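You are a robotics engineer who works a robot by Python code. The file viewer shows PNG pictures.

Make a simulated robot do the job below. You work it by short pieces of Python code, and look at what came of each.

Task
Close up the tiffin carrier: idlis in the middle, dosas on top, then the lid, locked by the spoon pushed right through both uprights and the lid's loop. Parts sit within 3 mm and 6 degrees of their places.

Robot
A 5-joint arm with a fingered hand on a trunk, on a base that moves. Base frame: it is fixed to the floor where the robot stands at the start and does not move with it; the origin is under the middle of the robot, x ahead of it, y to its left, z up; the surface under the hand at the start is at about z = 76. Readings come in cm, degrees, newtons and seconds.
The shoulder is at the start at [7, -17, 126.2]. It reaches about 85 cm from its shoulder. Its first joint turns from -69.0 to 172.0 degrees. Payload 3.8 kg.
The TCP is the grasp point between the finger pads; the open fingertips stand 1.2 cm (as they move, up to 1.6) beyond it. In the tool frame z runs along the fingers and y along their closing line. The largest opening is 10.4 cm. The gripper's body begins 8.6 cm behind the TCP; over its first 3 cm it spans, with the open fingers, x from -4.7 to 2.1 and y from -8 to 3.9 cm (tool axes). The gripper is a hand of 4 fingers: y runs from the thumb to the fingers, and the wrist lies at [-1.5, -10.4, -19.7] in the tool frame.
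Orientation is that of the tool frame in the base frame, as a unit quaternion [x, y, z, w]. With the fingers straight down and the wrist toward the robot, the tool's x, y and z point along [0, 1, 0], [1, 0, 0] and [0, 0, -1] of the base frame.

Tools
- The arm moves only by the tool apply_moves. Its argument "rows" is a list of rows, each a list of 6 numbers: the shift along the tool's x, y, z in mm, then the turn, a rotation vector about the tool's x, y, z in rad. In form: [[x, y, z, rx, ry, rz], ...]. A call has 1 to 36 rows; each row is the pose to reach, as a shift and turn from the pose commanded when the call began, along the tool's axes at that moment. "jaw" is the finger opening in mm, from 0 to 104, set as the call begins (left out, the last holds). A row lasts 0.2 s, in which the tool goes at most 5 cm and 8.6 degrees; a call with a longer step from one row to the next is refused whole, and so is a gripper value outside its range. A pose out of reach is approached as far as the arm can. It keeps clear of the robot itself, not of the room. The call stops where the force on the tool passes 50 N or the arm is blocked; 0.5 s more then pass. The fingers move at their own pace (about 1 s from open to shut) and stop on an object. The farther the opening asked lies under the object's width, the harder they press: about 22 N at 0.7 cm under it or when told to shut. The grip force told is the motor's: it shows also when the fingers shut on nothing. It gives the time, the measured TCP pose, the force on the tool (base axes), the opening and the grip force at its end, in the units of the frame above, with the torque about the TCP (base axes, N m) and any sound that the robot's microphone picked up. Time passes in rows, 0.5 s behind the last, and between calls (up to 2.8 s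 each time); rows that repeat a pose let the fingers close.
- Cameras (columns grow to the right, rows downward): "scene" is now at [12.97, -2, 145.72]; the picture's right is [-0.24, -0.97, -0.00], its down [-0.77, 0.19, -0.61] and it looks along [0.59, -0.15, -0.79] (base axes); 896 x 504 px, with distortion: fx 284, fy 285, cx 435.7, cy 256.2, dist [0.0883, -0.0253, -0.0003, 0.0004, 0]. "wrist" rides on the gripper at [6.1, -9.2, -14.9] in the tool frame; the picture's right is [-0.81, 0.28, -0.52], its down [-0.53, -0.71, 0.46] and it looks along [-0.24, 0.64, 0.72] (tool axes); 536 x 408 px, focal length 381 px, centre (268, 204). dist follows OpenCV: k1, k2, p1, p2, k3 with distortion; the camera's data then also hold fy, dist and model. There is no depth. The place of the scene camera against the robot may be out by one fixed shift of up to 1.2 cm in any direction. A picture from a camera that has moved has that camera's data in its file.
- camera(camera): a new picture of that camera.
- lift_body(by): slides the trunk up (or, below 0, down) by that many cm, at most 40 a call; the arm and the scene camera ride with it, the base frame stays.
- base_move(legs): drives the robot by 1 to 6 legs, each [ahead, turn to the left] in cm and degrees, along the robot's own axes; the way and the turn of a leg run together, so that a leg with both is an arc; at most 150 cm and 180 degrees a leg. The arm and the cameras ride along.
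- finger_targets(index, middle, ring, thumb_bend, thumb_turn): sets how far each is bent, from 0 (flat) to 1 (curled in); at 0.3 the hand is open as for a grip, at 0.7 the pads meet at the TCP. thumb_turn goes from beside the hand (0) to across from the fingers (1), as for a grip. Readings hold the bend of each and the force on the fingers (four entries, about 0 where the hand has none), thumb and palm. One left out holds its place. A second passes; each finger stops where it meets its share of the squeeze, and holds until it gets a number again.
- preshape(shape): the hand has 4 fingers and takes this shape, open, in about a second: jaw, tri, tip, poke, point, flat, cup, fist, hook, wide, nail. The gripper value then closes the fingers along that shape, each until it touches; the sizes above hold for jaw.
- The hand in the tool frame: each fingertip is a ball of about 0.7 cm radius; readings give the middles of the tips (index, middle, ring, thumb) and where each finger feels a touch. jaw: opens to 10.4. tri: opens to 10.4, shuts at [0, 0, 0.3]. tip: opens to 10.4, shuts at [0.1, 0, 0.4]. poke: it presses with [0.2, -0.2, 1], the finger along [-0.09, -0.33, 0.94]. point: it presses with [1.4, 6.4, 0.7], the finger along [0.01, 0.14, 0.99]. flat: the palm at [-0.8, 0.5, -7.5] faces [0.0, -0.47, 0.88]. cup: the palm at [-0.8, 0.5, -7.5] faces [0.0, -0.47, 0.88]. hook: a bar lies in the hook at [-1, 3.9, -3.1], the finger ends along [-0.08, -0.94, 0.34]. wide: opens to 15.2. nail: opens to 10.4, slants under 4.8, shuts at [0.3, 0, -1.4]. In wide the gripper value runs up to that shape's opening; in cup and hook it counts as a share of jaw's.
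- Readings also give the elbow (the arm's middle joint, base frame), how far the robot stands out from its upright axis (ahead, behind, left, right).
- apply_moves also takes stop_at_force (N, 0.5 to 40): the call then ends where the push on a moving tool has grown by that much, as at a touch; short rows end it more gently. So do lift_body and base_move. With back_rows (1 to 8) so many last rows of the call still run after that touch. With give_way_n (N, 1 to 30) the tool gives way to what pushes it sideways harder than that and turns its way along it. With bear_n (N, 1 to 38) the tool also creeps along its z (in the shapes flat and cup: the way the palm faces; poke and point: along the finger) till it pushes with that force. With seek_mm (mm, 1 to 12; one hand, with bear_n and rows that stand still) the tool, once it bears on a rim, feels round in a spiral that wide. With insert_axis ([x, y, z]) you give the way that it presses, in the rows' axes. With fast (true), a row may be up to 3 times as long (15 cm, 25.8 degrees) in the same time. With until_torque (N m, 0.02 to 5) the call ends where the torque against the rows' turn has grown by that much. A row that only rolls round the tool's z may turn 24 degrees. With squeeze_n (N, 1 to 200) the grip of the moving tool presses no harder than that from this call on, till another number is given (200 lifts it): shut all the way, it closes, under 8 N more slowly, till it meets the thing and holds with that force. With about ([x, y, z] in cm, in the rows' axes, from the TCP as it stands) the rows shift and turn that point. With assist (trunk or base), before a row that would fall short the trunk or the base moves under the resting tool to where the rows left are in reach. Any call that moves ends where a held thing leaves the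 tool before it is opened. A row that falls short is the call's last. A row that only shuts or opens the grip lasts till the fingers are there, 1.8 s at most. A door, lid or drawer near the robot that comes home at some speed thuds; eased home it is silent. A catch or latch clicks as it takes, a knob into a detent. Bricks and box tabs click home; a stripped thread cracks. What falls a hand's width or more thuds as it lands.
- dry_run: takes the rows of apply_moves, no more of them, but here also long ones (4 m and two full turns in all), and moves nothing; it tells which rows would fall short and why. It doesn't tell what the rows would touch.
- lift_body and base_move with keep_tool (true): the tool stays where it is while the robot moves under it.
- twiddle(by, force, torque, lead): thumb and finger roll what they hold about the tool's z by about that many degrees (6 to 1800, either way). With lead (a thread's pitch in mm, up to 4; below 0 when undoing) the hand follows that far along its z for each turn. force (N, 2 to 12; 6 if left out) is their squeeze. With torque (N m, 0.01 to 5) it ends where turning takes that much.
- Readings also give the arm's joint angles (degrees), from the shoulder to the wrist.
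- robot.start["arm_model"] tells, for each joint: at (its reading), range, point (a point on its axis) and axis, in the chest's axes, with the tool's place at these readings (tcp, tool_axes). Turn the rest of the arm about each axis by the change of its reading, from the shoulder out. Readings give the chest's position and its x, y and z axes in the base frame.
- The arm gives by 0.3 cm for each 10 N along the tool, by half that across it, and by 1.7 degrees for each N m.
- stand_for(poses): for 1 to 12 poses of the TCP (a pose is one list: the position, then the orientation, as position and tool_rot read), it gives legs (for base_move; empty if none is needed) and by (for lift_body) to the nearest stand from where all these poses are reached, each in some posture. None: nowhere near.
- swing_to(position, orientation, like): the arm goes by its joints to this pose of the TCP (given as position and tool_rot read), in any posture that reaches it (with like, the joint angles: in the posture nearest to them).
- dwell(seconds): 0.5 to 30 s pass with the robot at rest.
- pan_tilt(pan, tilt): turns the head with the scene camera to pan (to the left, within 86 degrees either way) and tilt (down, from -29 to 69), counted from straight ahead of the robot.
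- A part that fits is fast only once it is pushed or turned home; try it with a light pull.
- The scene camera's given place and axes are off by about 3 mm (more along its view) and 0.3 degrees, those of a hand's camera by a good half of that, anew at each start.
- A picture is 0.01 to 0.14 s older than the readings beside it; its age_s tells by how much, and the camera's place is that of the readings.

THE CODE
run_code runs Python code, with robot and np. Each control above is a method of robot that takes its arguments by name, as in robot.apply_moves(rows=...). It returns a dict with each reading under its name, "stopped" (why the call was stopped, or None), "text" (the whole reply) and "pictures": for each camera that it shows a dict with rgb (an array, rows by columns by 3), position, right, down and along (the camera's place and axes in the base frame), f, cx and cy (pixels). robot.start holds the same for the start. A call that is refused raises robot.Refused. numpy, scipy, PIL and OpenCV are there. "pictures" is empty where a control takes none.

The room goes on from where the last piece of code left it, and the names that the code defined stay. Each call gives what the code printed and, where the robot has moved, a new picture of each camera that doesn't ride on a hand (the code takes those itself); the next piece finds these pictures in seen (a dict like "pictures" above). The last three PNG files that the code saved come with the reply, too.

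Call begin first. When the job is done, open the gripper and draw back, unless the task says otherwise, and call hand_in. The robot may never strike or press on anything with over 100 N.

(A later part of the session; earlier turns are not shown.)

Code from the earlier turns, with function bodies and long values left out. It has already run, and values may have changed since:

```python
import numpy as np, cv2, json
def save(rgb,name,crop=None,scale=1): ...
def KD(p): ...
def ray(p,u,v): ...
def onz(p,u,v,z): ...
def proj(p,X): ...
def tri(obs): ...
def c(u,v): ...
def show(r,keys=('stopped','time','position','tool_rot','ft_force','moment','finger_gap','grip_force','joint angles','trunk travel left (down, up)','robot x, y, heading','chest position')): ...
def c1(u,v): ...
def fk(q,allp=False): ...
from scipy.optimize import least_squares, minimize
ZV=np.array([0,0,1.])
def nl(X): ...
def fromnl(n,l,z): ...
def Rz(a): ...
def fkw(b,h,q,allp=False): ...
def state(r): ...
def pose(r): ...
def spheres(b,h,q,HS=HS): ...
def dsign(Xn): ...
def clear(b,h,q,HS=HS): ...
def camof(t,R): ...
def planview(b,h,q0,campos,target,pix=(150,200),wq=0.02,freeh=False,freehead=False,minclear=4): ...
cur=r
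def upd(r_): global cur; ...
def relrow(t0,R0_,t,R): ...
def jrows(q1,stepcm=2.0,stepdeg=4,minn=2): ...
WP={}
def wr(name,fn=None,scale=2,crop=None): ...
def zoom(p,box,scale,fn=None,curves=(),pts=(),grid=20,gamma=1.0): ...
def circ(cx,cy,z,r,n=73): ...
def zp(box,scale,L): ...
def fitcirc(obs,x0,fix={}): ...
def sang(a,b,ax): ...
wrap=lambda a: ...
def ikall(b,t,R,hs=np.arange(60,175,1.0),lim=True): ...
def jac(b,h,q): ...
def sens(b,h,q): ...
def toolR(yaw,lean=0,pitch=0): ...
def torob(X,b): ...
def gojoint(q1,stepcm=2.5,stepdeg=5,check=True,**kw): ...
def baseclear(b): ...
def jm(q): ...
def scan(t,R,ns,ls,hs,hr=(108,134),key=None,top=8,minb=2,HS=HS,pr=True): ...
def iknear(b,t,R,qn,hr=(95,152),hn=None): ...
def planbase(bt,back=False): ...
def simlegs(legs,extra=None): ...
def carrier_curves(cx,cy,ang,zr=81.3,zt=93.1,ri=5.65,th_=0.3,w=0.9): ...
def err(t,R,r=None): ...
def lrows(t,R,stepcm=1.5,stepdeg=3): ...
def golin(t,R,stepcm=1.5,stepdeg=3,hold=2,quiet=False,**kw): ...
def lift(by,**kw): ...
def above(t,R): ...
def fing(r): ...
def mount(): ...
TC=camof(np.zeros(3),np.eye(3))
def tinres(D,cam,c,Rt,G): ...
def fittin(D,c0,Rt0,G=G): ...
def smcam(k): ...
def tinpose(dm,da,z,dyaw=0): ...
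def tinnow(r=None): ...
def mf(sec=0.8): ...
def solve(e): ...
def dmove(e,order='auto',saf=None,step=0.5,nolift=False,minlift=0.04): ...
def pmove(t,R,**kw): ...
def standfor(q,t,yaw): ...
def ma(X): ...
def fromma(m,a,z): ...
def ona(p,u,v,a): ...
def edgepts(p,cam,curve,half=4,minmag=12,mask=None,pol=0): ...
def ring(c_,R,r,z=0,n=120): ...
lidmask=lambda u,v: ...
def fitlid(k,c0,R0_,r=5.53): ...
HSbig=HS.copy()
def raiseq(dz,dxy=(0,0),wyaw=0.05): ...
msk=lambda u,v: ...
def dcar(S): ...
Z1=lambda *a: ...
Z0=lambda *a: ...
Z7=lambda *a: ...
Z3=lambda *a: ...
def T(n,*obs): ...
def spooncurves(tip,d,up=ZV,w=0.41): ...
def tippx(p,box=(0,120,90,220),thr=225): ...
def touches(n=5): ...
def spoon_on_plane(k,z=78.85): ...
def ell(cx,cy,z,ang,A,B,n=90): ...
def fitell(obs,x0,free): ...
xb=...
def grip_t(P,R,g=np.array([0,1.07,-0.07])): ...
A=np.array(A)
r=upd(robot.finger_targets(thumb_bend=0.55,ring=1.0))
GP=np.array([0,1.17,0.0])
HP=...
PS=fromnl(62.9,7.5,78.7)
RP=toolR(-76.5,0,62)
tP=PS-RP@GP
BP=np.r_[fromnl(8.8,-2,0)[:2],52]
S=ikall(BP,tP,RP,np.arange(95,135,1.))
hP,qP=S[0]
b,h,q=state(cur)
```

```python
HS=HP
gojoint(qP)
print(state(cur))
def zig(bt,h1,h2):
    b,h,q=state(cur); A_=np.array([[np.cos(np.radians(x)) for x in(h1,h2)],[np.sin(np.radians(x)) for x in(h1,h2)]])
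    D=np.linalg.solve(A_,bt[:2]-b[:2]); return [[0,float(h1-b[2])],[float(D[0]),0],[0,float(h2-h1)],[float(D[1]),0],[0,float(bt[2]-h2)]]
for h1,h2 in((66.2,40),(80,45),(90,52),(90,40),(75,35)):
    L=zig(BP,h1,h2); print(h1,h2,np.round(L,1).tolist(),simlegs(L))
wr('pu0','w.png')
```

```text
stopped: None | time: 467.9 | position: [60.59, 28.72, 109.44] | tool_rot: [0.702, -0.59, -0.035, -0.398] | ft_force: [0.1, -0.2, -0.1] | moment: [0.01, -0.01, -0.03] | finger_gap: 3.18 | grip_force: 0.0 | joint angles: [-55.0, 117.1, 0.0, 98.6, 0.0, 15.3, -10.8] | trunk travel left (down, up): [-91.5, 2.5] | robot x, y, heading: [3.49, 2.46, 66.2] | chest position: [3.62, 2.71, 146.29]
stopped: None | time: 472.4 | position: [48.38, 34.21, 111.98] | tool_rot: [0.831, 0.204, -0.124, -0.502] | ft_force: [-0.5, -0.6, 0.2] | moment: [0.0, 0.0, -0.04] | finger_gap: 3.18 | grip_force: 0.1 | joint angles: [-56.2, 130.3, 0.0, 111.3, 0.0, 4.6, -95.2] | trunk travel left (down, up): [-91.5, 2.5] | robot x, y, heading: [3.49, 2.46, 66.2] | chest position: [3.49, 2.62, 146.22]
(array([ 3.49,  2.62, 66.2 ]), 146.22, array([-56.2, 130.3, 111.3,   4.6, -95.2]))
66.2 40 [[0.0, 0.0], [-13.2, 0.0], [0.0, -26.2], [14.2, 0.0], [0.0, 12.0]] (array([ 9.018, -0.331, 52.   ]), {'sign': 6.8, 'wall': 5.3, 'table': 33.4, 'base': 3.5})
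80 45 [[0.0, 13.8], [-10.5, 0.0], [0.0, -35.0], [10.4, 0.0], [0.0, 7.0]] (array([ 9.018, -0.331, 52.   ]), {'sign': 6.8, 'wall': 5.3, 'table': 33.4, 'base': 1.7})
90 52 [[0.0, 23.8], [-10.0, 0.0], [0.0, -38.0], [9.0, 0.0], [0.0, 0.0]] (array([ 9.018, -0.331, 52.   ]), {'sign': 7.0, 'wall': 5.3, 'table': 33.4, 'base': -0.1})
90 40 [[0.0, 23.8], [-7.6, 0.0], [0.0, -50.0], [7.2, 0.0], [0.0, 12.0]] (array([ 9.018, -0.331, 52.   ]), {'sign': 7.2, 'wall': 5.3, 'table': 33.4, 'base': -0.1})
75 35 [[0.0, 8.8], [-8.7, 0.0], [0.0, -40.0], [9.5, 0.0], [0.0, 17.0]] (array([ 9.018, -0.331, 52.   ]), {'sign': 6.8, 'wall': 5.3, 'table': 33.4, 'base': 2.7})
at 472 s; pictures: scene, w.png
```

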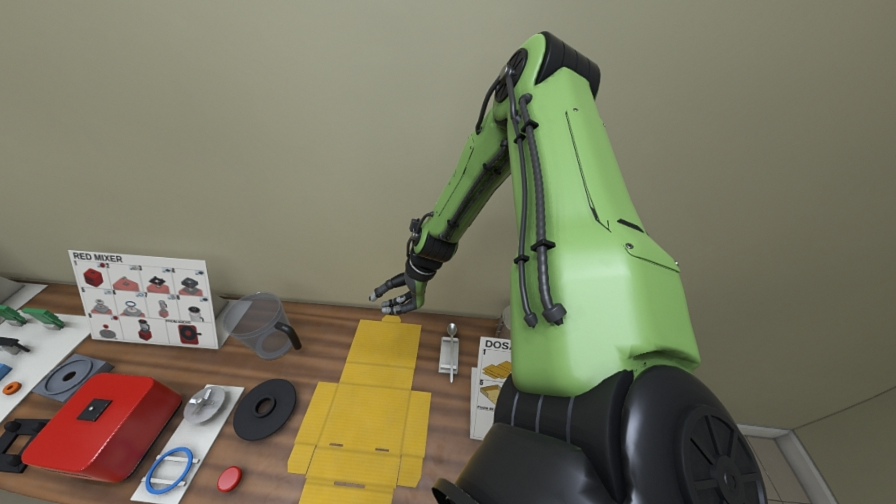

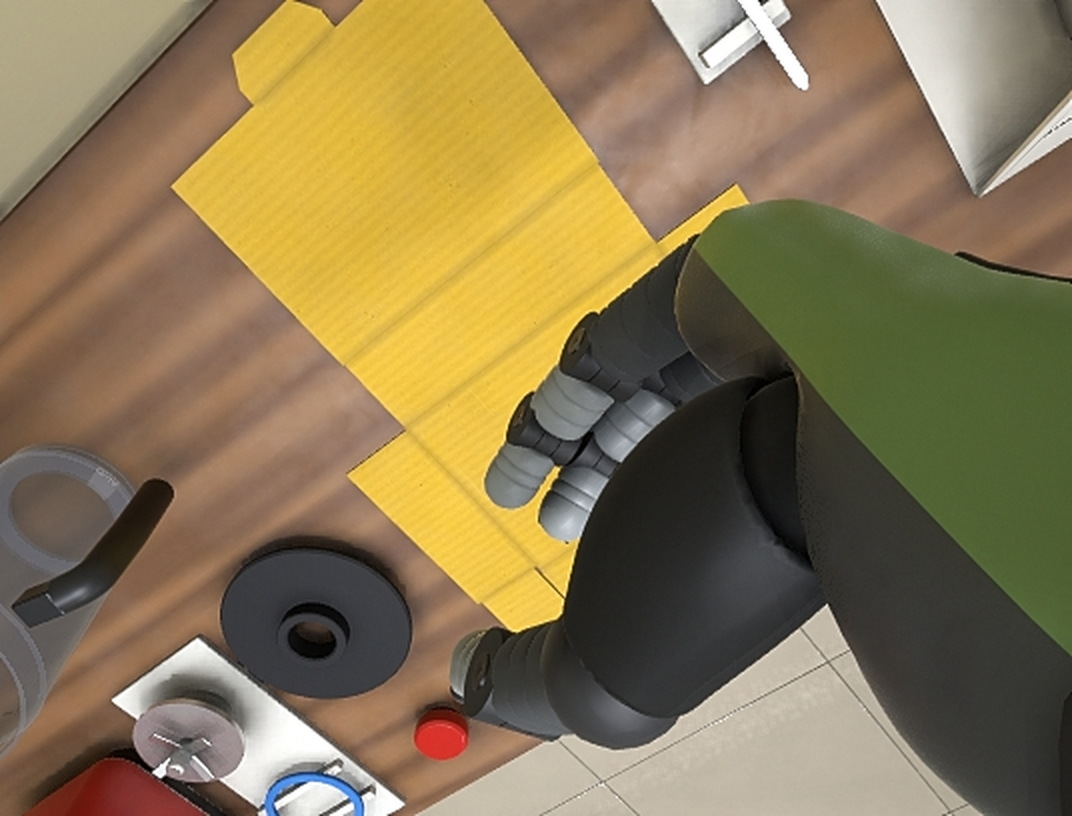

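```python
r=upd(robot.base_move(legs=[[-13.2,0]])); show(r)
L=planbase(BP); print(np.round(L,1),simlegs(L))
r=upd(robot.base_move(legs=[L[0]])); show(r)
L=planbase(BP); print(np.round(L,1),simlegs(L))
r=upd(robot.base_move(legs=[[L[1][0],0]])); show(r)
b,h,q=state(cur)
r=upd(robot.base_move(legs=[[0,float(BP[2]-b[2])]])); show(r)
b,h,q=state(cur); print(nl(np.r_[b[:2],0]),b,baseclear(b))
print(ikall(b,tP,RP,np.arange(95,135,1.)))
wr('pu1','w.png')
```

```text
stopped: None | time: 474.1 | position: [43.18, 22.04, 111.95] | tool_rot: [0.832, 0.202, -0.121, -0.502] | ft_force: [0.4, 0.2, -0.5] | moment: [0.03, 0.01, 0.02] | finger_gap: 3.18 | grip_force: 0.1 | joint angles: [-56.2, 130.3, 0.0, 111.3, 0.0, 4.6, -95.2] | trunk travel left (down, up): [-91.5, 2.5] | robot x, y, heading: [-1.59, -9.3, 66.0] | chest position: [-1.73, -9.63, 146.22]
[[  0.  -25.1]
 [ 14.2   0. ]
 [  0.   11.1]] (array([ 9.018, -0.331, 52.   ]), {'sign': 6.8, 'wall': 5.3, 'table': 33.4, 'base': 3.5})
stopped: None | time: 476.0 | position: [52.39, 0.25, 111.93] | tool_rot: [0.856, 0.017, -0.011, -0.516] | ft_force: [-0.1, 0.4, -0.1] | moment: [0.01, -0.02, -0.01] | finger_gap: 3.18 | grip_force: 0.0 | joint angles: [-56.2, 130.3, 0.0, 111.3, 0.0, 4.6, -95.1] | trunk travel left (down, up): [-91.5, 2.5] | robot x, y, heading: [-1.58, -9.25, 41.1] | chest position: [-1.65, -9.35, 146.25]
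[[ 0.  -0.9]
 [14.   0. ]
 [ 0.  11.8]] (array([ 9.018, -0.331, 52.   ]), {'sign': 6.9, 'wall': 5.2, 'table': 33.5, 'base': 3.5})
stopped: None | time: 478.0 | position: [62.78, 9.29, 111.96] | tool_rot: [0.856, 0.018, -0.011, -0.516] | ft_force: [0.0, 0.0, 0.5] | moment: [-0.03, 0.02, 0.02] | finger_gap: 3.18 | grip_force: 0.0 | joint angles: [-56.2, 130.3, 0.0, 111.3, 0.0, 4.6, -95.2] | trunk travel left (down, up): [-91.5, 2.5] | robot x, y, heading: [8.96, -0.31, 41.1] | chest position: [8.76, -0.42, 146.17]
stopped: None | time: 479.8 | position: [60.07, 19.32, 111.9] | tool_rot: [0.85, 0.097, -0.059, -0.514] | ft_force: [0.2, -0.1, -0.1] | moment: [0.01, 0.04, 0.03] | finger_gap: 3.18 | grip_force: 0.1 | joint angles: [-56.2, 130.3, 0.0, 111.3, 0.0, 4.6, -95.2] | trunk travel left (down, up): [-91.5, 2.5] | robot x, y, heading: [8.95, -0.42, 51.7] | chest position: [8.83, -0.42, 146.19]
[ 8.598 -2.052  0.   ] [ 8.83 -0.42 51.7 ] 3.766235821572227
[(np.float64(113.56425463326849), array([-55.849, 131.371, 110.91 ,   5.376, -94.537]))]
at 480 s; pictures: scene, w.png
```

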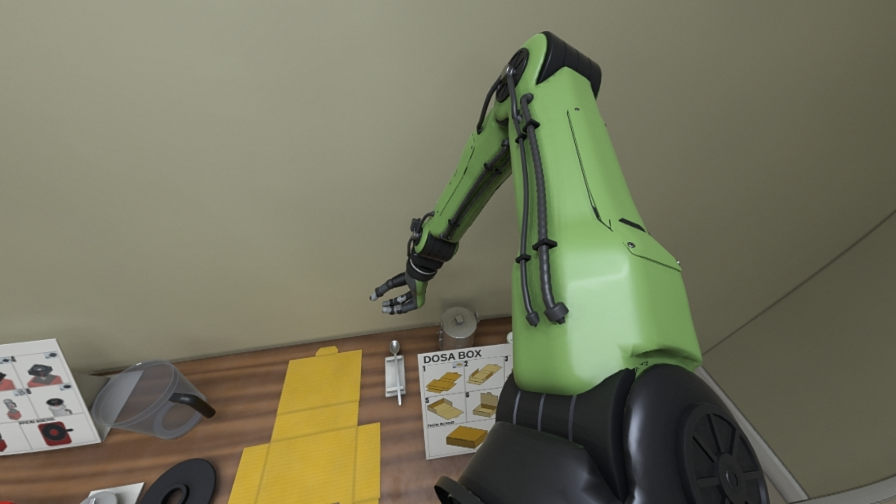

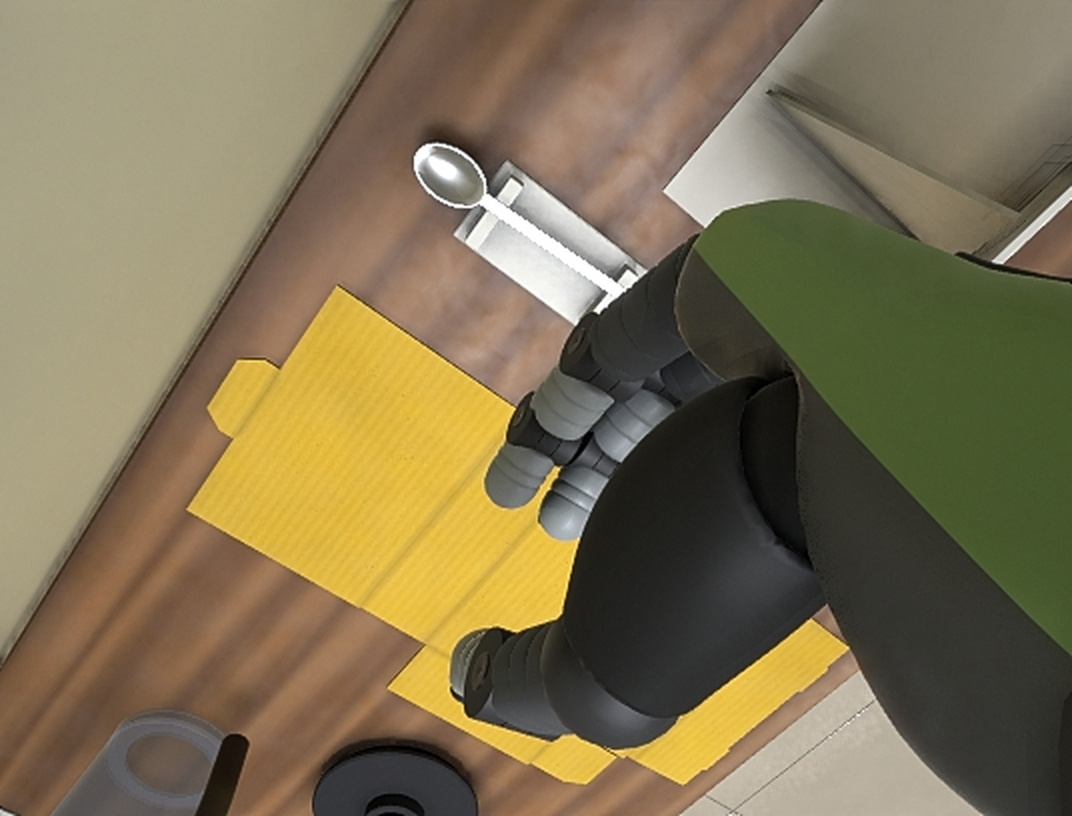

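```python
HD=Rz(-76.5+180)@np.array([1.,0,0])   # way the hand points
b,h,q=state(cur)
tpre=tP-1.5*HD
hq=ikall(b,tpre,RP,np.arange(95,135,1.))[0]; print(hq)
for d in range(0,35,3): print(d,{k:round(float(v),1) for k,v in clear(b,hq[0]+d,hq[1],HP).items()},round(dcar(spheres(b,hq[0]+d,hq[1],HP)),1))
gojoint(hq[1],1,2)
lift(-20,stop_at_force=4)
wr('pu2','w.png'); print(err(tpre,RP))
```

```text
(np.float64(114.92954679289764), array([-57.519, 128.718, 109.883,   5.327, -97.482]))
0 {'sign': 2.7, 'wall': 5.1, 'table': 1.2} 1.4
3 {'sign': 3.4, 'wall': 5.1, 'table': 4.2} 2.5
6 {'sign': 4.1, 'wall': 5.1, 'table': 7.2} 2.5
9 {'sign': 4.6, 'wall': 5.1, 'table': 10.2} 2.8
12 {'sign': 4.9, 'wall': 5.1, 'table': 13.2} 3.8
15 {'sign': 5.3, 'wall': 5.1, 'table': 16.2} 5.3
18 {'sign': 5.6, 'wall': 5.1, 'table': 19.2} 7.1
21 {'sign': 5.2, 'wall': 5.1, 'table': 22.2} 9.4
24 {'sign': 5.5, 'wall': 5.1, 'table': 25.2} 12.0
27 {'sign': 6.9, 'wall': 5.1, 'table': 28.2} 14.7
30 {'sign': 8.8, 'wall': 5.1, 'table': 31.2} 17.5
33 {'sign': 11.2, 'wall': 5.1, 'table': 34.2} 20.4
stopped: None | time: 480.8 | position: [60.57, 18.46, 110.9] | tool_rot: [0.851, 0.103, -0.062, -0.511] | ft_force: [0.1, -0.5, -0.4] | moment: [0.0, 0.01, 0.03] | finger_gap: 3.18 | grip_force: 0.0 | joint angles: [-57.5, 128.7, 0.0, 109.8, 0.0, 5.4, -97.6] | trunk travel left (down, up): [-91.5, 2.5] | robot x, y, heading: [8.95, -0.42, 51.8] | chest position: [8.68, -0.24, 146.18]
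stopped: None | time: 493.8 | position: [60.54, 18.43, 91.1] | tool_rot: [0.85, 0.101, -0.061, -0.513] | ft_force: [0.1, -0.7, 0.1] | moment: [-0.04, -0.01, 0.0] | finger_gap: 3.18 | grip_force: 0.1 | joint angles: [-57.4, 128.6, 0.0, 110.0, 0.0, 5.4, -97.6] | trunk travel left (down, up): [-71.5, 22.5] | robot x, y, heading: [8.95, -0.42, 51.8] | chest position: [8.7, -0.19, 126.24]
[  0.096  -0.306 -11.367  -0.218  -0.057  -0.055]
at 494 s; pictures: scene, w.png
```

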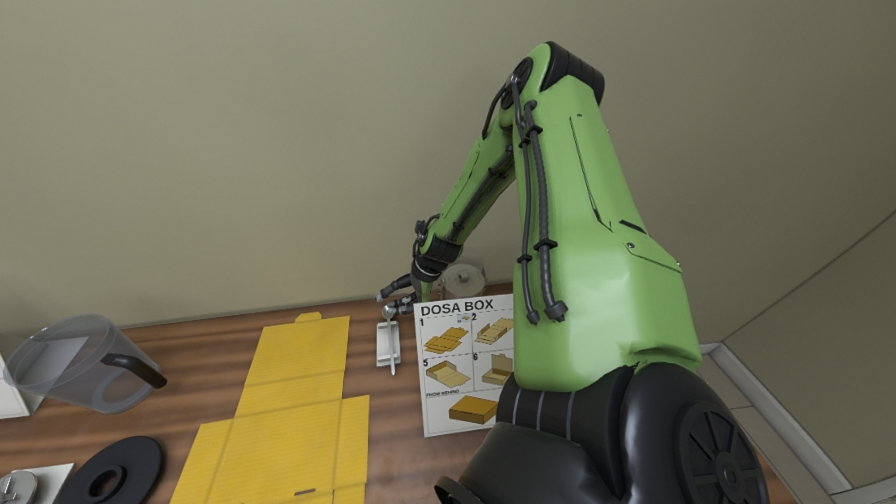

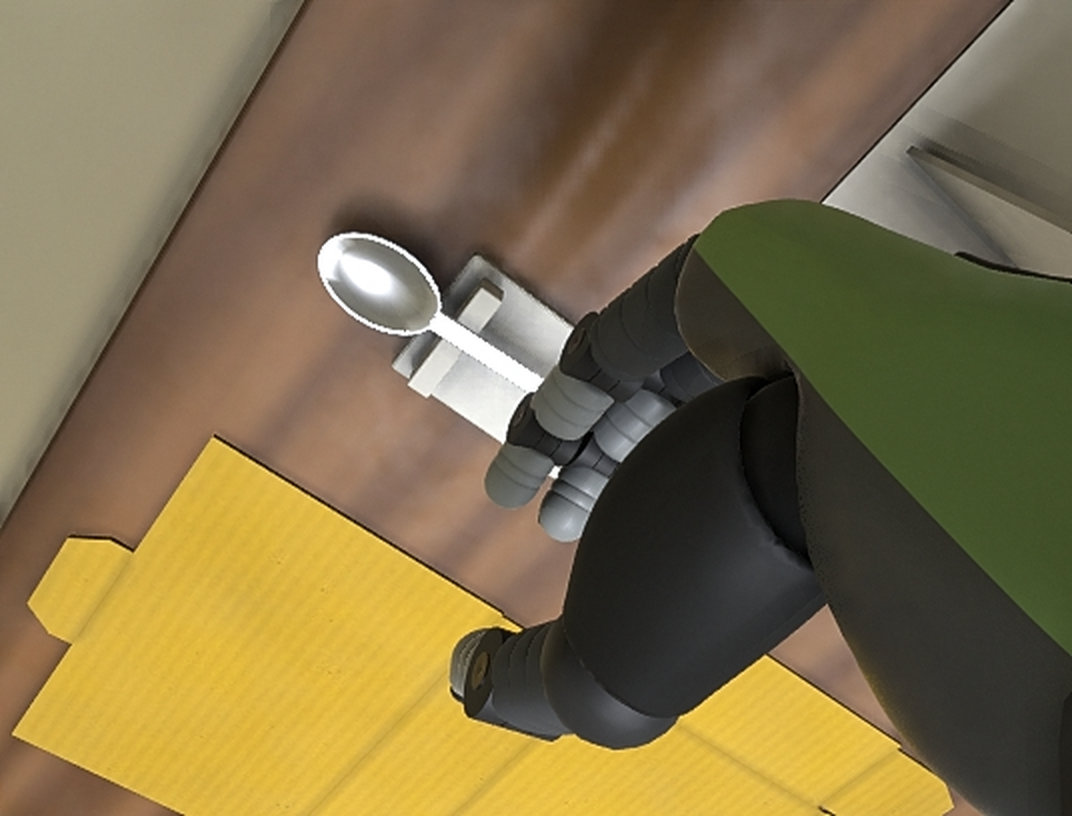

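```python
lift(-6.4,stop_at_force=3)
wr('pu3'); print(err(tpre,RP))
def rest_curves():
    C=[]
    for n0,n1 in((55.5,56.45),(64.75,65.7)):
        C.append(np.array([fromnl(n_,l_,78.5) for n_,l_ in((n0,5.5),(n1,5.5),(n1,10.6),(n0,10.6),(n0,5.5))]))
    return C
SD=Rz(14.5)@np.array([1.,0,0]); STIP=np.r_[xb[:2],78.7]-17.64*SD
print(nl(STIP))
cm=smcam('pu3')
zoom(cm,(130,90,400,300),4,'z.png',curves=spooncurves(STIP,SD)+rest_curves()+[ell(*xb)],gamma=1.6)
upd(robot.pan_tilt(pan=-32,tilt=45))
ps=robot.camera(camera='scene')['pictures']['scene']; zoom(ps,(330,130,600,360),4,'s.png')
```

```text
stopped: None | time: 498.5 | position: [60.57, 18.3, 84.66] | tool_rot: [0.85, 0.102, -0.062, -0.513] | ft_force: [0.2, 0.7, 0.0] | moment: [0.01, -0.02, 0.0] | finger_gap: 3.18 | grip_force: 0.0 | joint angles: [-57.4, 128.5, 0.0, 109.9, 0.0, 5.5, -97.7] | trunk travel left (down, up): [-65.1, 28.9] | robot x, y, heading: [8.95, -0.42, 51.8] | chest position: [8.81, -0.39, 119.85]
[ 0.066 -0.176 -4.927 -0.213 -0.096 -0.211]
[51.288  6.681 78.7  ]
at 500 s; pictures: scene, z.png, s.png
```

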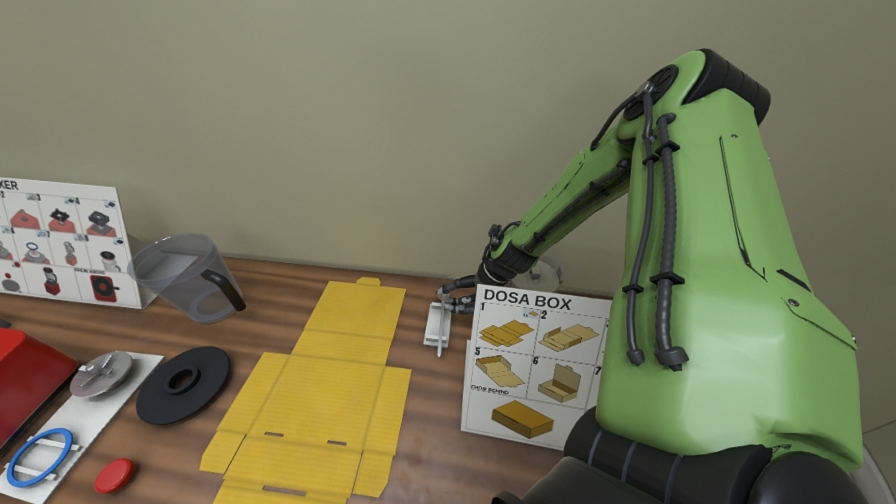

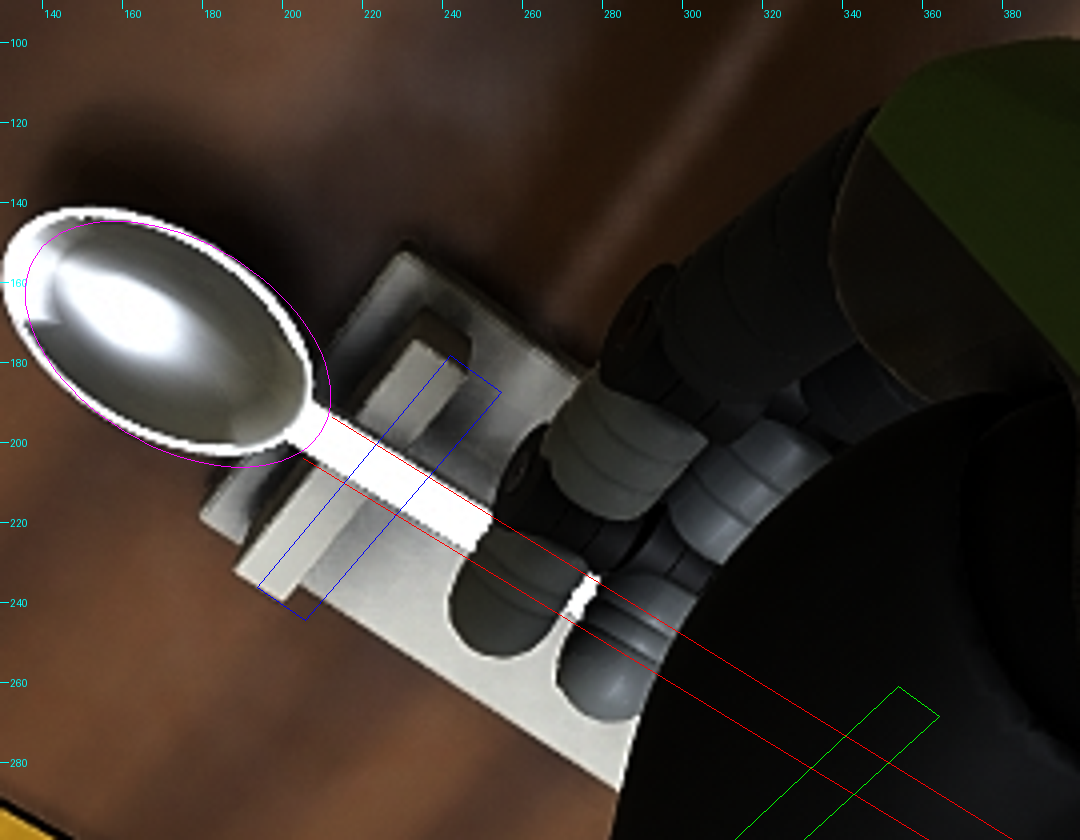

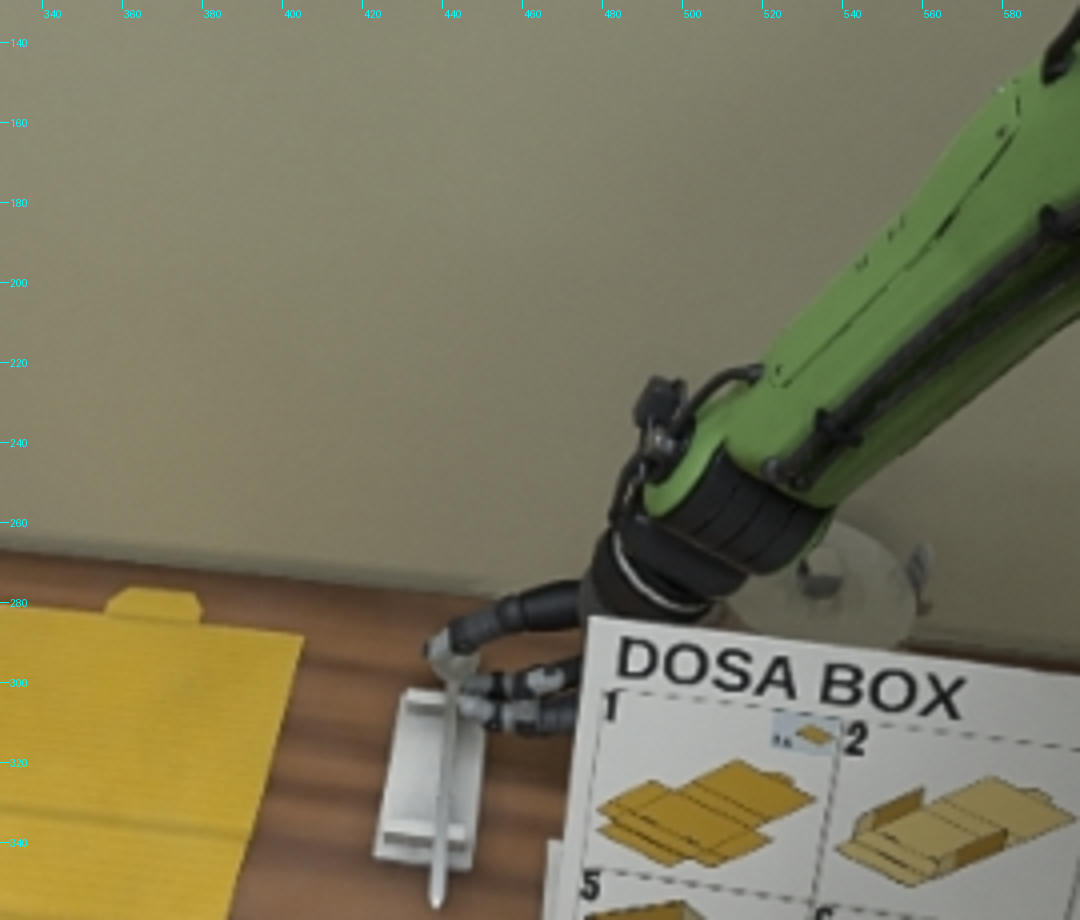

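```python
def ballc(cm,c,r,n=40):
    v=c-cm['position']; v/=np.linalg.norm(v); e1=np.cross(v,[0,0,1.]); e1/=np.linalg.norm(e1); e2=np.cross(v,e1); t=np.linspace(0,2*np.pi,n)
    return c+r*(np.cos(t)[:,None]*e1+np.sin(t)[:,None]*e2)
def toolcam(k):
    # picture k with the fixed camera, in the tool frame
    q=dict(WP[k]); q.update(TC); q['rgb']=WP[k]['rgb']; return q
print({k:v for k,v in TC.items() if k!='rgb'})
tc=toolcam('pu3')
zoom(tc,(215,190,325,290),9,'z.png',curves=[ballc(tc,np.array([.82,1.91,.41]),.7),ballc(tc,np.array([-.86,1.93,.39]),.7)],gamma=.7,grid=10)
obs=[]
for k in('pu1','pu2','pu3'):
    cm=smcam(k); x=xb.copy(); x[:2]+=0.35*SD[:2]
    for half in(5,2.5):
        E_=edgepts(WP[k],cm,ell(*x)[np.r_[0:38,52:89]],half,minmag=10); x,e=fitell([(cm,E_)],x,[0,1])
    print(k,nl(x[:3]),e); obs.append((cm,E_))
x,e=fitell(obs,x,[0,1,2]); print(nl(x[:3]),x,e)
x,e=fitell(obs,x,[0,1,2,3,4,5]); print(nl(x[:3]),x,e)
```

```text
{'position': array([  6.213,  -9.167, -14.901]), 'right': array([-0.81 ,  0.276, -0.517]), 'down': array([-0.534, -0.713,  0.455]), 'along': array([-0.243,  0.645,  0.725]), 'f': 381.4, 'cx': 268.0, 'cy': 204.0}
pu1 [69.251  7.696 78.696] 0.09058020387464627
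pu2 [69.272  7.838 78.696] 0.07049335424890667
pu3 [69.246  7.865 78.696] 0.01759538497948758
[69.24   7.638 79.164] [66.618 20.361 79.164 14.551  2.386  1.648] 0.07991389598043637
[69.232  7.611 79.259] [66.615 20.332 79.259 14.211  2.392  1.597] 0.0636883633015869
at 500 s; pictures: z.png
```

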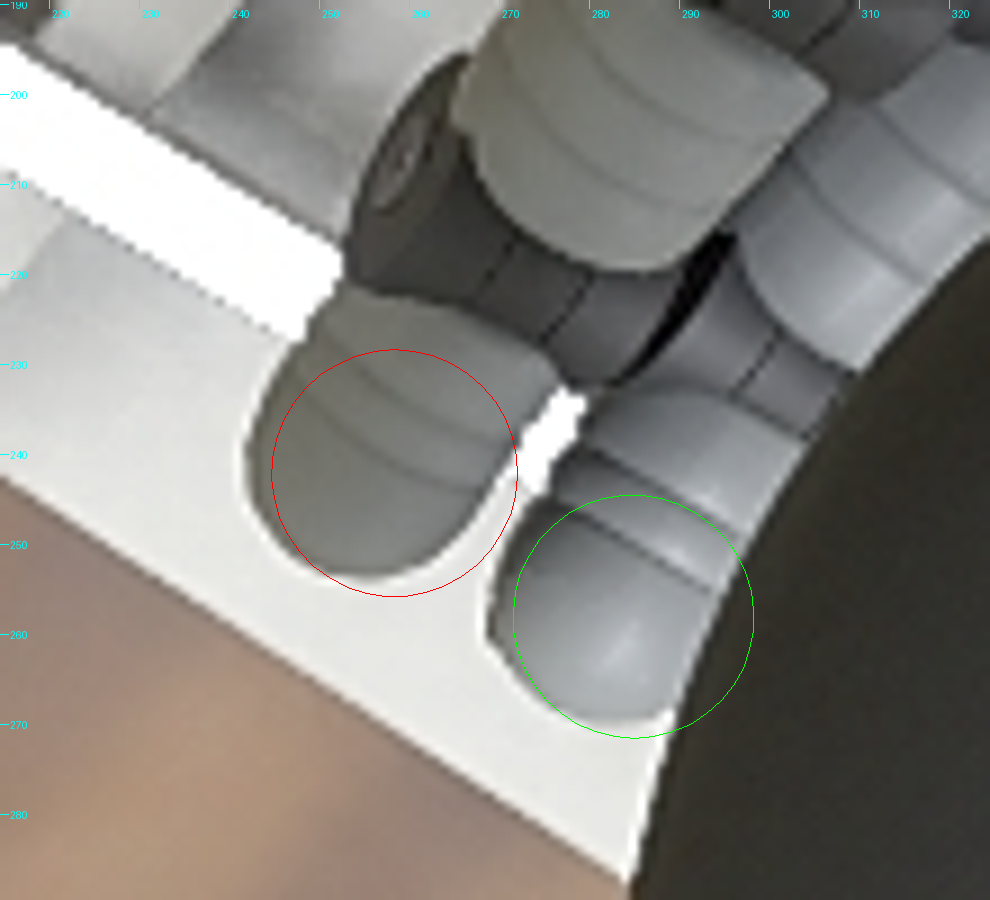

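```python
def ccam(k):
    q=smcam(k); q['cx']=265.0; q['cy']=201.8; return q
def tcam(k):
    q=toolcam(k); q['cx']=265.0; q['cy']=201.8; return q
cm=ccam('pu3')
for nm,uv in(('B far-right',(233,174)),('B near-right',(246,182)),('B far-left',(188,232)),('B near-left',(200.5,239.5))): print(nm,nl(onz(cm,*uv,78.5)).round(2))
def handle_line(k,c0,d,ss,z=78.85,w=.38):
    cm=ccam(k); c0=np.r_[c0[:2],z]
    for half in (5,2.5):
        sv=np.cross(ZV,d);Pn=[]
        for sg in(1,-1):
            E_=edgepts(WP[k],cm,np.array([c0+s_*d+sg*w*sv for s_ in ss]),half,minmag=10)
            X=np.array([onz(cm,u,v,z) for u,v in E_])-c0; Pn.append(np.polyfit(X@d,X@sv,1))
        m=np.mean(Pn,0); c0=c0+m[1]*sv; d=Rz(np.degrees(m[0]))@d
    print(k,'pt',nl(c0).round(2),'dir',np.degrees(np.arctan2(d[1],d[0])).round(2),'w',(Pn[0]-Pn[1]).round(3)); return c0,d
for k in('pu1','pu2','pu3'):
    try: handle_line(k,fromnl(63.1,7.5,78.85),SD,np.linspace(-.8,3,16))
    except Exception as ex: print(k,ex)
PS=fromnl(63.1,7.47,78.7); tP=PS-RP@GP; tpre=tP-1.45*HD; tpre[2]=79.38
pmove(tpre+[0,0,2.0],RP,saf=2.5); show(cur); print(err(tpre,RP))
wr('pu4'); cm=ccam('pu4'); t,R=pose(cur)
zoom(cm,(130,130,400,340),4,'z.png',curves=spooncurves(STIP+.18*SD,SD)+[ballc(cm,t+R@np.array([.82,1.91,.41]),.7)],gamma=1.2)
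```

```text
B far-right [66.06  5.63 78.5 ]
B near-right [65.15  5.55 78.5 ]
B far-left [65.93 10.57 78.5 ]
B near-left [65.   10.53 78.5 ]
pu1 pt [63.12  7.27 78.85] dir 14.78 w [-0.005  0.808]
pu2 pt [63.11  7.37 78.85] dir 14.85 w [-0.     0.779]
pu3 pt [63.11  7.39 78.85] dir 14.69 w [0.003 0.75 ]
stopped: None | time: 502.9 | position: [60.78, 18.35, 81.41] | tool_rot: [0.853, 0.099, -0.059, -0.509] | ft_force: [-0.6, 0.4, -0.7] | moment: [-0.02, -0.01, 0.02] | finger_gap: 3.18 | grip_force: 0.1 | joint angles: [-57.8, 128.9, 0.0, 109.5, 0.0, 5.3, -97.0] | trunk travel left (down, up): [-62.0, 32.0] | robot x, y, heading: [8.95, -0.42, 51.8] | chest position: [8.79, -0.3, 116.75]
[ 0.046 -0.17  -2.03   0.339  0.088  0.264]
at 503 s; pictures: scene, z.png
```

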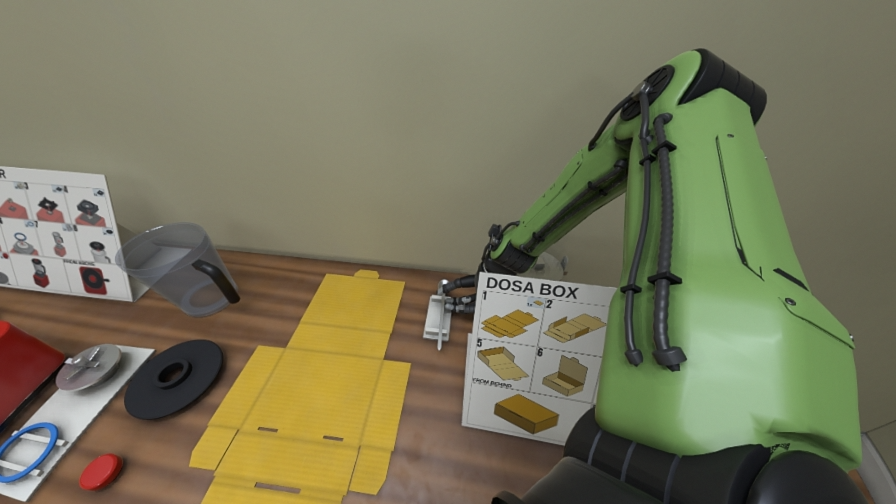

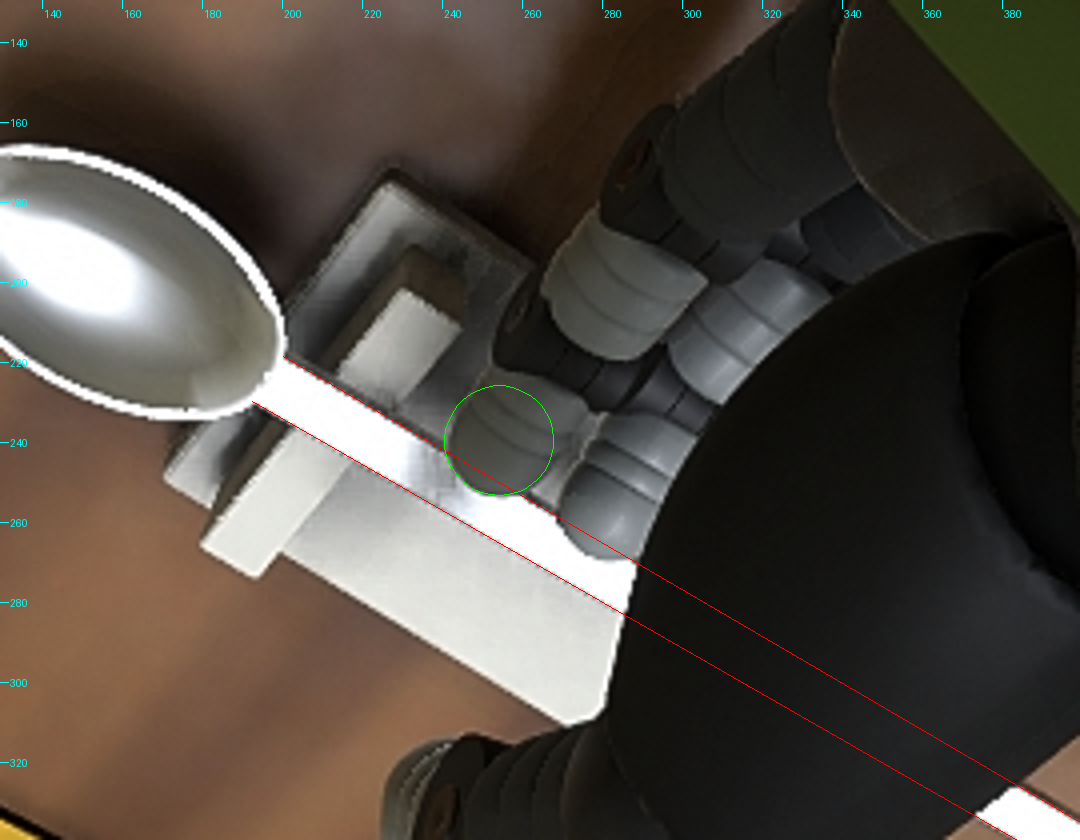

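```python
IDX=np.array([.82,1.92,.40]); MID=np.array([-.86,1.92,.40])
def rel_handle(k,ss,z=78.85):
    c0,d=handle_line(k,fromnl(63.1,7.45,z),SD,ss,z); t,R=pose(WP[k]['state']); sv=np.cross(ZV,d)
    cm=ccam(k); dcam=cm['position']-(t+R@TC['position'])
    out=[((t+dcam+R@x-c0)@sv,(t+R@x)[2]) for x in(IDX,MID,GP)]
    print(' idx/mid/G side,z',np.round(out,2).tolist(),'dcam',dcam.round(2)); return c0,d
rel_handle('pu4',np.r_[np.linspace(2.0,3.3,10)]);
dmove(np.r_[-0.2*HD,0,0,0],saf=2.5); wr('pu5'); rel_handle('pu5',np.r_[np.linspace(2.0,3.3,10)]); print(err(tpre,RP))
```

```text
pu4 pt [63.1   7.46 78.85] dir 14.75 w [0.024 0.71 ]
 idx/mid/G side,z [[-1.36, 79.53], [-1.31, 79.53], [-1.33, 80.38]] dcam [ 0.   -0.06 -0.01]
pu5 pt [63.1   7.39 78.85] dir 14.91 w [0.01  0.741]
 idx/mid/G side,z [[-1.56, 79.51], [-1.51, 79.51], [-1.53, 80.36]] dcam [-0.17 -0.11 -0.1 ]
[-0.144  0.06  -2.01   0.344  0.049  0.108]
at 504 s; pictures: scene
```

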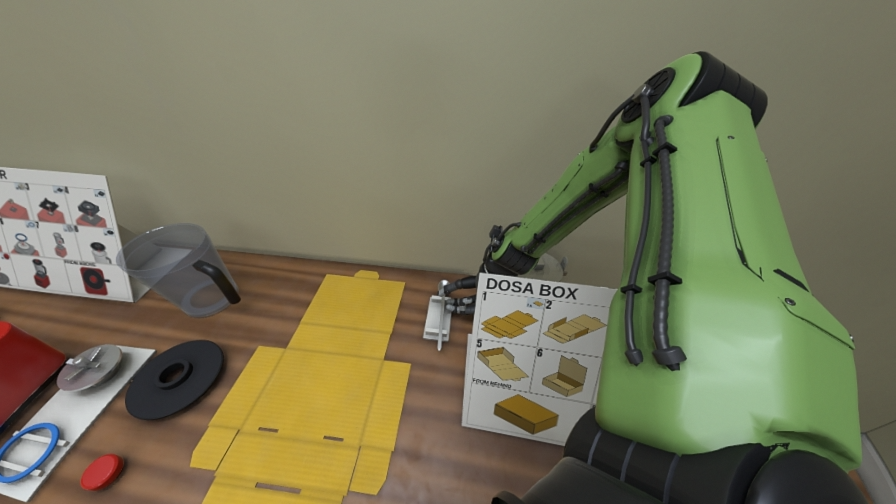

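```python
print(mf(1))
for dz in(-1.0,-0.7,-0.3):
    r=upd(robot.lift_body(by=dz,stop_at_force=1.5)); print(r['stopped'],r['position'],r['chest position'],mf(.8),cur['finger forces'],cur.get('touch'))
    if r['stopped']: break
wr('pu6'); cm=ccam('pu6'); t,R=pose(cur); rel_handle('pu6',np.linspace(-.8,3.2,16))
zoom(cm,(130,130,400,340),4,'z.png',curves=spooncurves(STIP+.18*SD,SD)+[ballc(cm,t+R@IDX,.7)],gamma=1.2)
```

```text
[ 0.1  -0.15  0.2 ]
None [60.79, 18.17, 80.27] [8.75, -0.38, 115.81] [-0.17  0.04  0.14] [0.0, 0.0, 0.0, 0.0, 0.1, 0.1] None
the force on the tool changed by as much as was asked; the commanded pose is now the measured one [60.82, 18.15, 79.63] [8.8, -0.33, 115.22] [-0.3  -0.42  1.45] [0.0, 1.3, 0.0, 0.0, 0.0, 0.1] [None, [-0.82, 3.06, 0.29], None, None]
pu6 pt [63.1   7.51 78.85] dir 14.58 w [-0.001  0.757]
 idx/mid/G side,z [[-1.6, 77.75], [-1.56, 77.75], [-1.58, 78.6]] dcam [-0.   -0.06 -0.01]
at 510 s; pictures: scene, z.png
```

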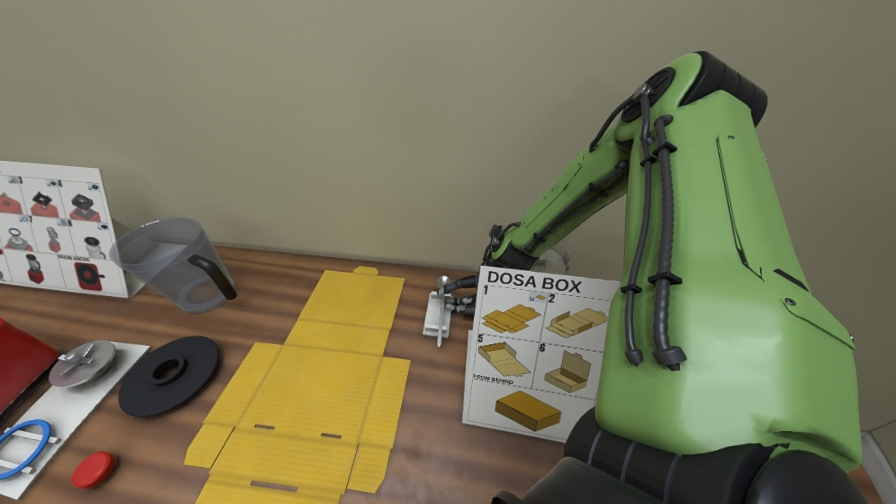

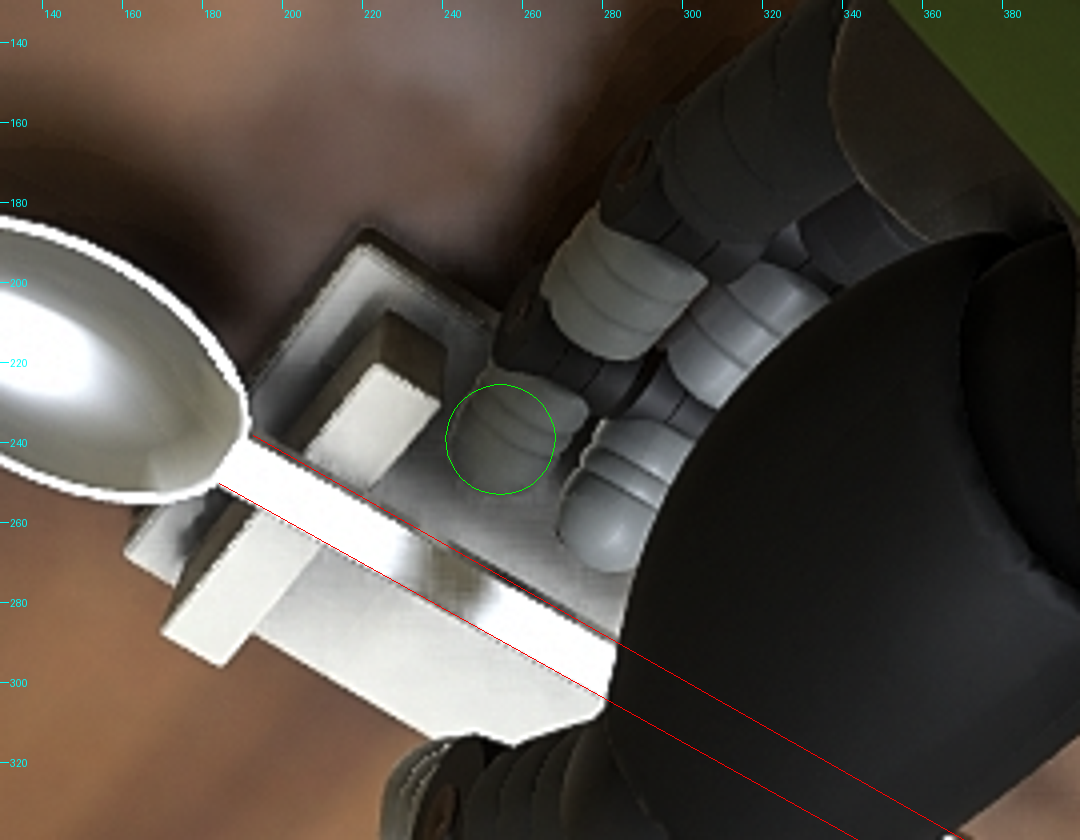

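```python
T_=touches(8); print(T_); fing(cur); t,R=pose(cur); print(t,(t+R@T_[1]),nl(t+R@T_[1]))
for i in range(2):
    r=upd(robot.lift_body(by=0.06)); print(r['position'],r['chest position'],mf(.8),cur['finger forces'],cur.get('touch'),cur['fingertips'][:2])
```

```text
[[   nan    nan    nan]
 [-0.801  3.085  0.3  ]
 [   nan    nan    nan]
 [   nan    nan    nan]]
{'finger_gap': 3.21, 'grip_force': 0.7, 'bend': [0.61, 0.62, 1.0, 0.57, 1.0], 'finger forces': [0.1, 1.6, 0.0, 0.0, 0.0, 0.0], 'fingertips': [[0.75, 1.86, 0.42], [-0.87, 1.76, 0.4], [-2.4, -1.0, -6.27], [-0.09, -2.7, 0.27]], 'touch': [None, [-0.84, 3.12, 0.3], None, None]}
[60.83 18.15 79.63] [60.325 16.798 76.772] [62.395  5.305 76.772]
[60.83, 18.16, 79.67] [8.81, -0.33, 115.22] [-0.41 -0.3   0.71] [0.0, 0.9, 0.0, 0.1, 0.1, 0.0] [None, [-0.79, 3.17, 0.22], None, None] [[0.75, 1.86, 0.42], [-0.87, 1.76, 0.4]]
[60.98, 18.01, 79.81] [8.74, -0.28, 115.38] [-0.05  0.34  0.1 ] [0.0, 0.0, 0.0, 0.0, 0.0, 0.1] None [[0.75, 1.86, 0.42], [-0.91, 1.88, 0.45]]
at 516 s; pictures: scene
```

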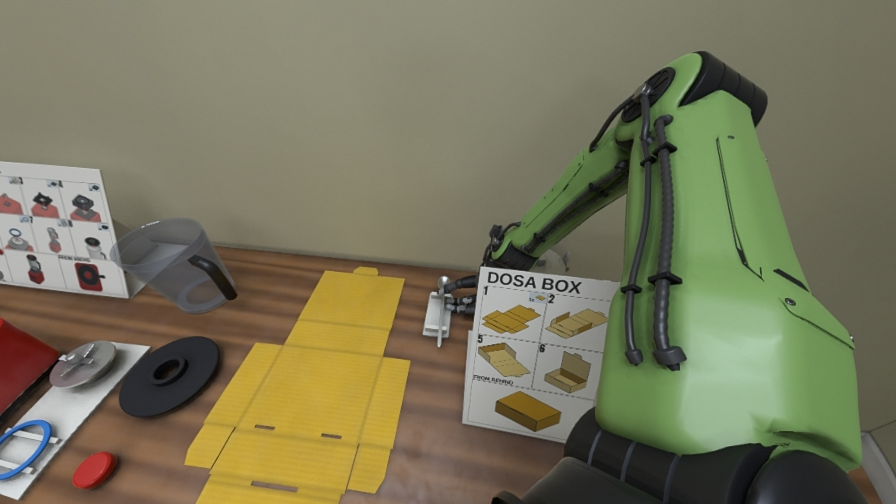

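```python
wr('pu7'); cm=ccam('pu7')
zoom(cm,(200,180,280,260),12,'z.png',gamma=.6,grid=5)
```

```text
at 516 s; pictures: z.png
```

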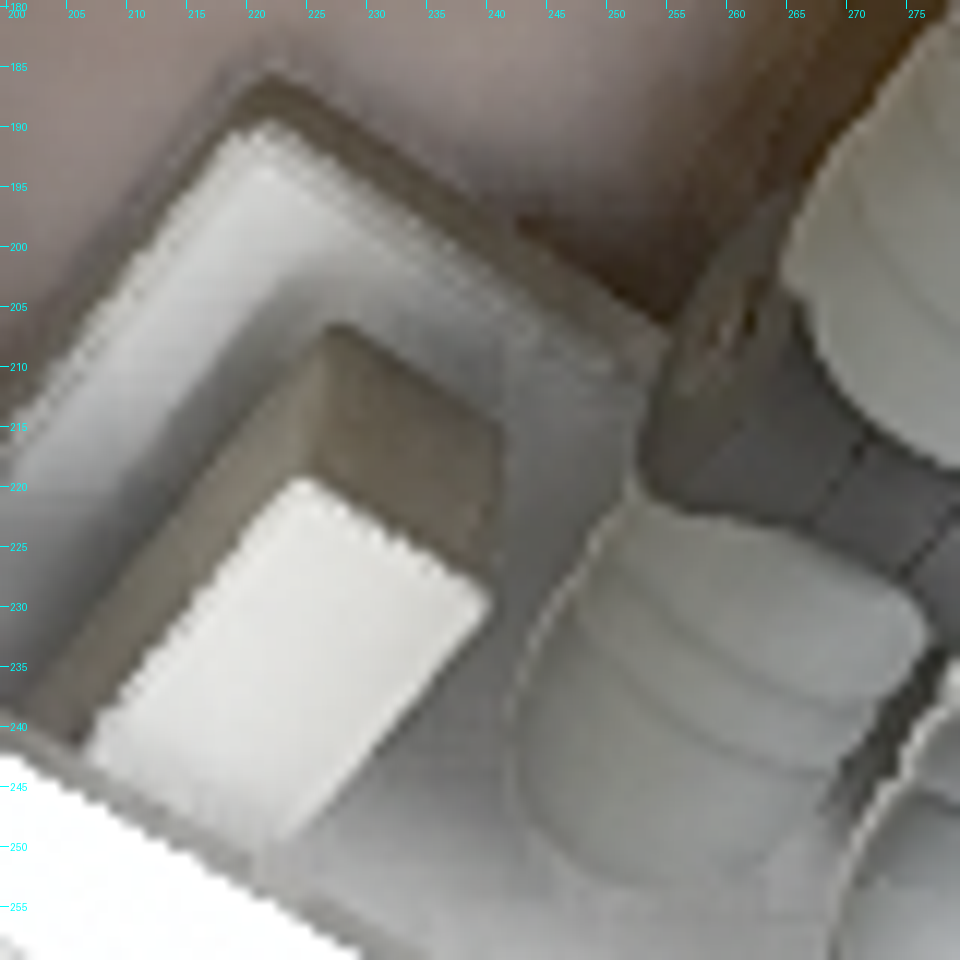

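```python
def height(cm,uvb,zb,uvt):
    P=onz(cm,*uvb,zb); o=least_squares(lambda z:proj(cm,np.array([np.r_[P[:2],z[0]]]))[0]-uvt,[zb+1.]); return nl(P).round(2),o.x.round(2),o.fun.round(1)
print(height(cm,(227.2,206.2),76.78,(224.7,218.7)))
print(height(cm,(241.5,215.7),76.78,(240.2,229.2)))
print('plate',nl(onz(cm,221.7,189.0,76.78)),height(cm,(221.7,189.0),76.78,(222.3,185.3)), nl(onz(cm,250,208.5,76.78)))
t,R=pose(cur); print(nl(t+R@IDX),nl(t+R@MID))
```

```text
(array([65.96,  5.78, 76.78]), array([78.23]), array([-0., -0.]))
(array([65.03,  5.76, 76.78]), array([78.28]), array([-0.3, -0. ]))
plate [66.755  5.169 76.78 ] (array([66.75,  5.17, 76.78]), array([76.28]), array([0.4, 0.1])) [64.936  5.145 76.78 ]
[64.106  5.848 77.919] [62.428  5.769 77.92 ]
at 516 s; pictures: none, as the robot has not moved
```

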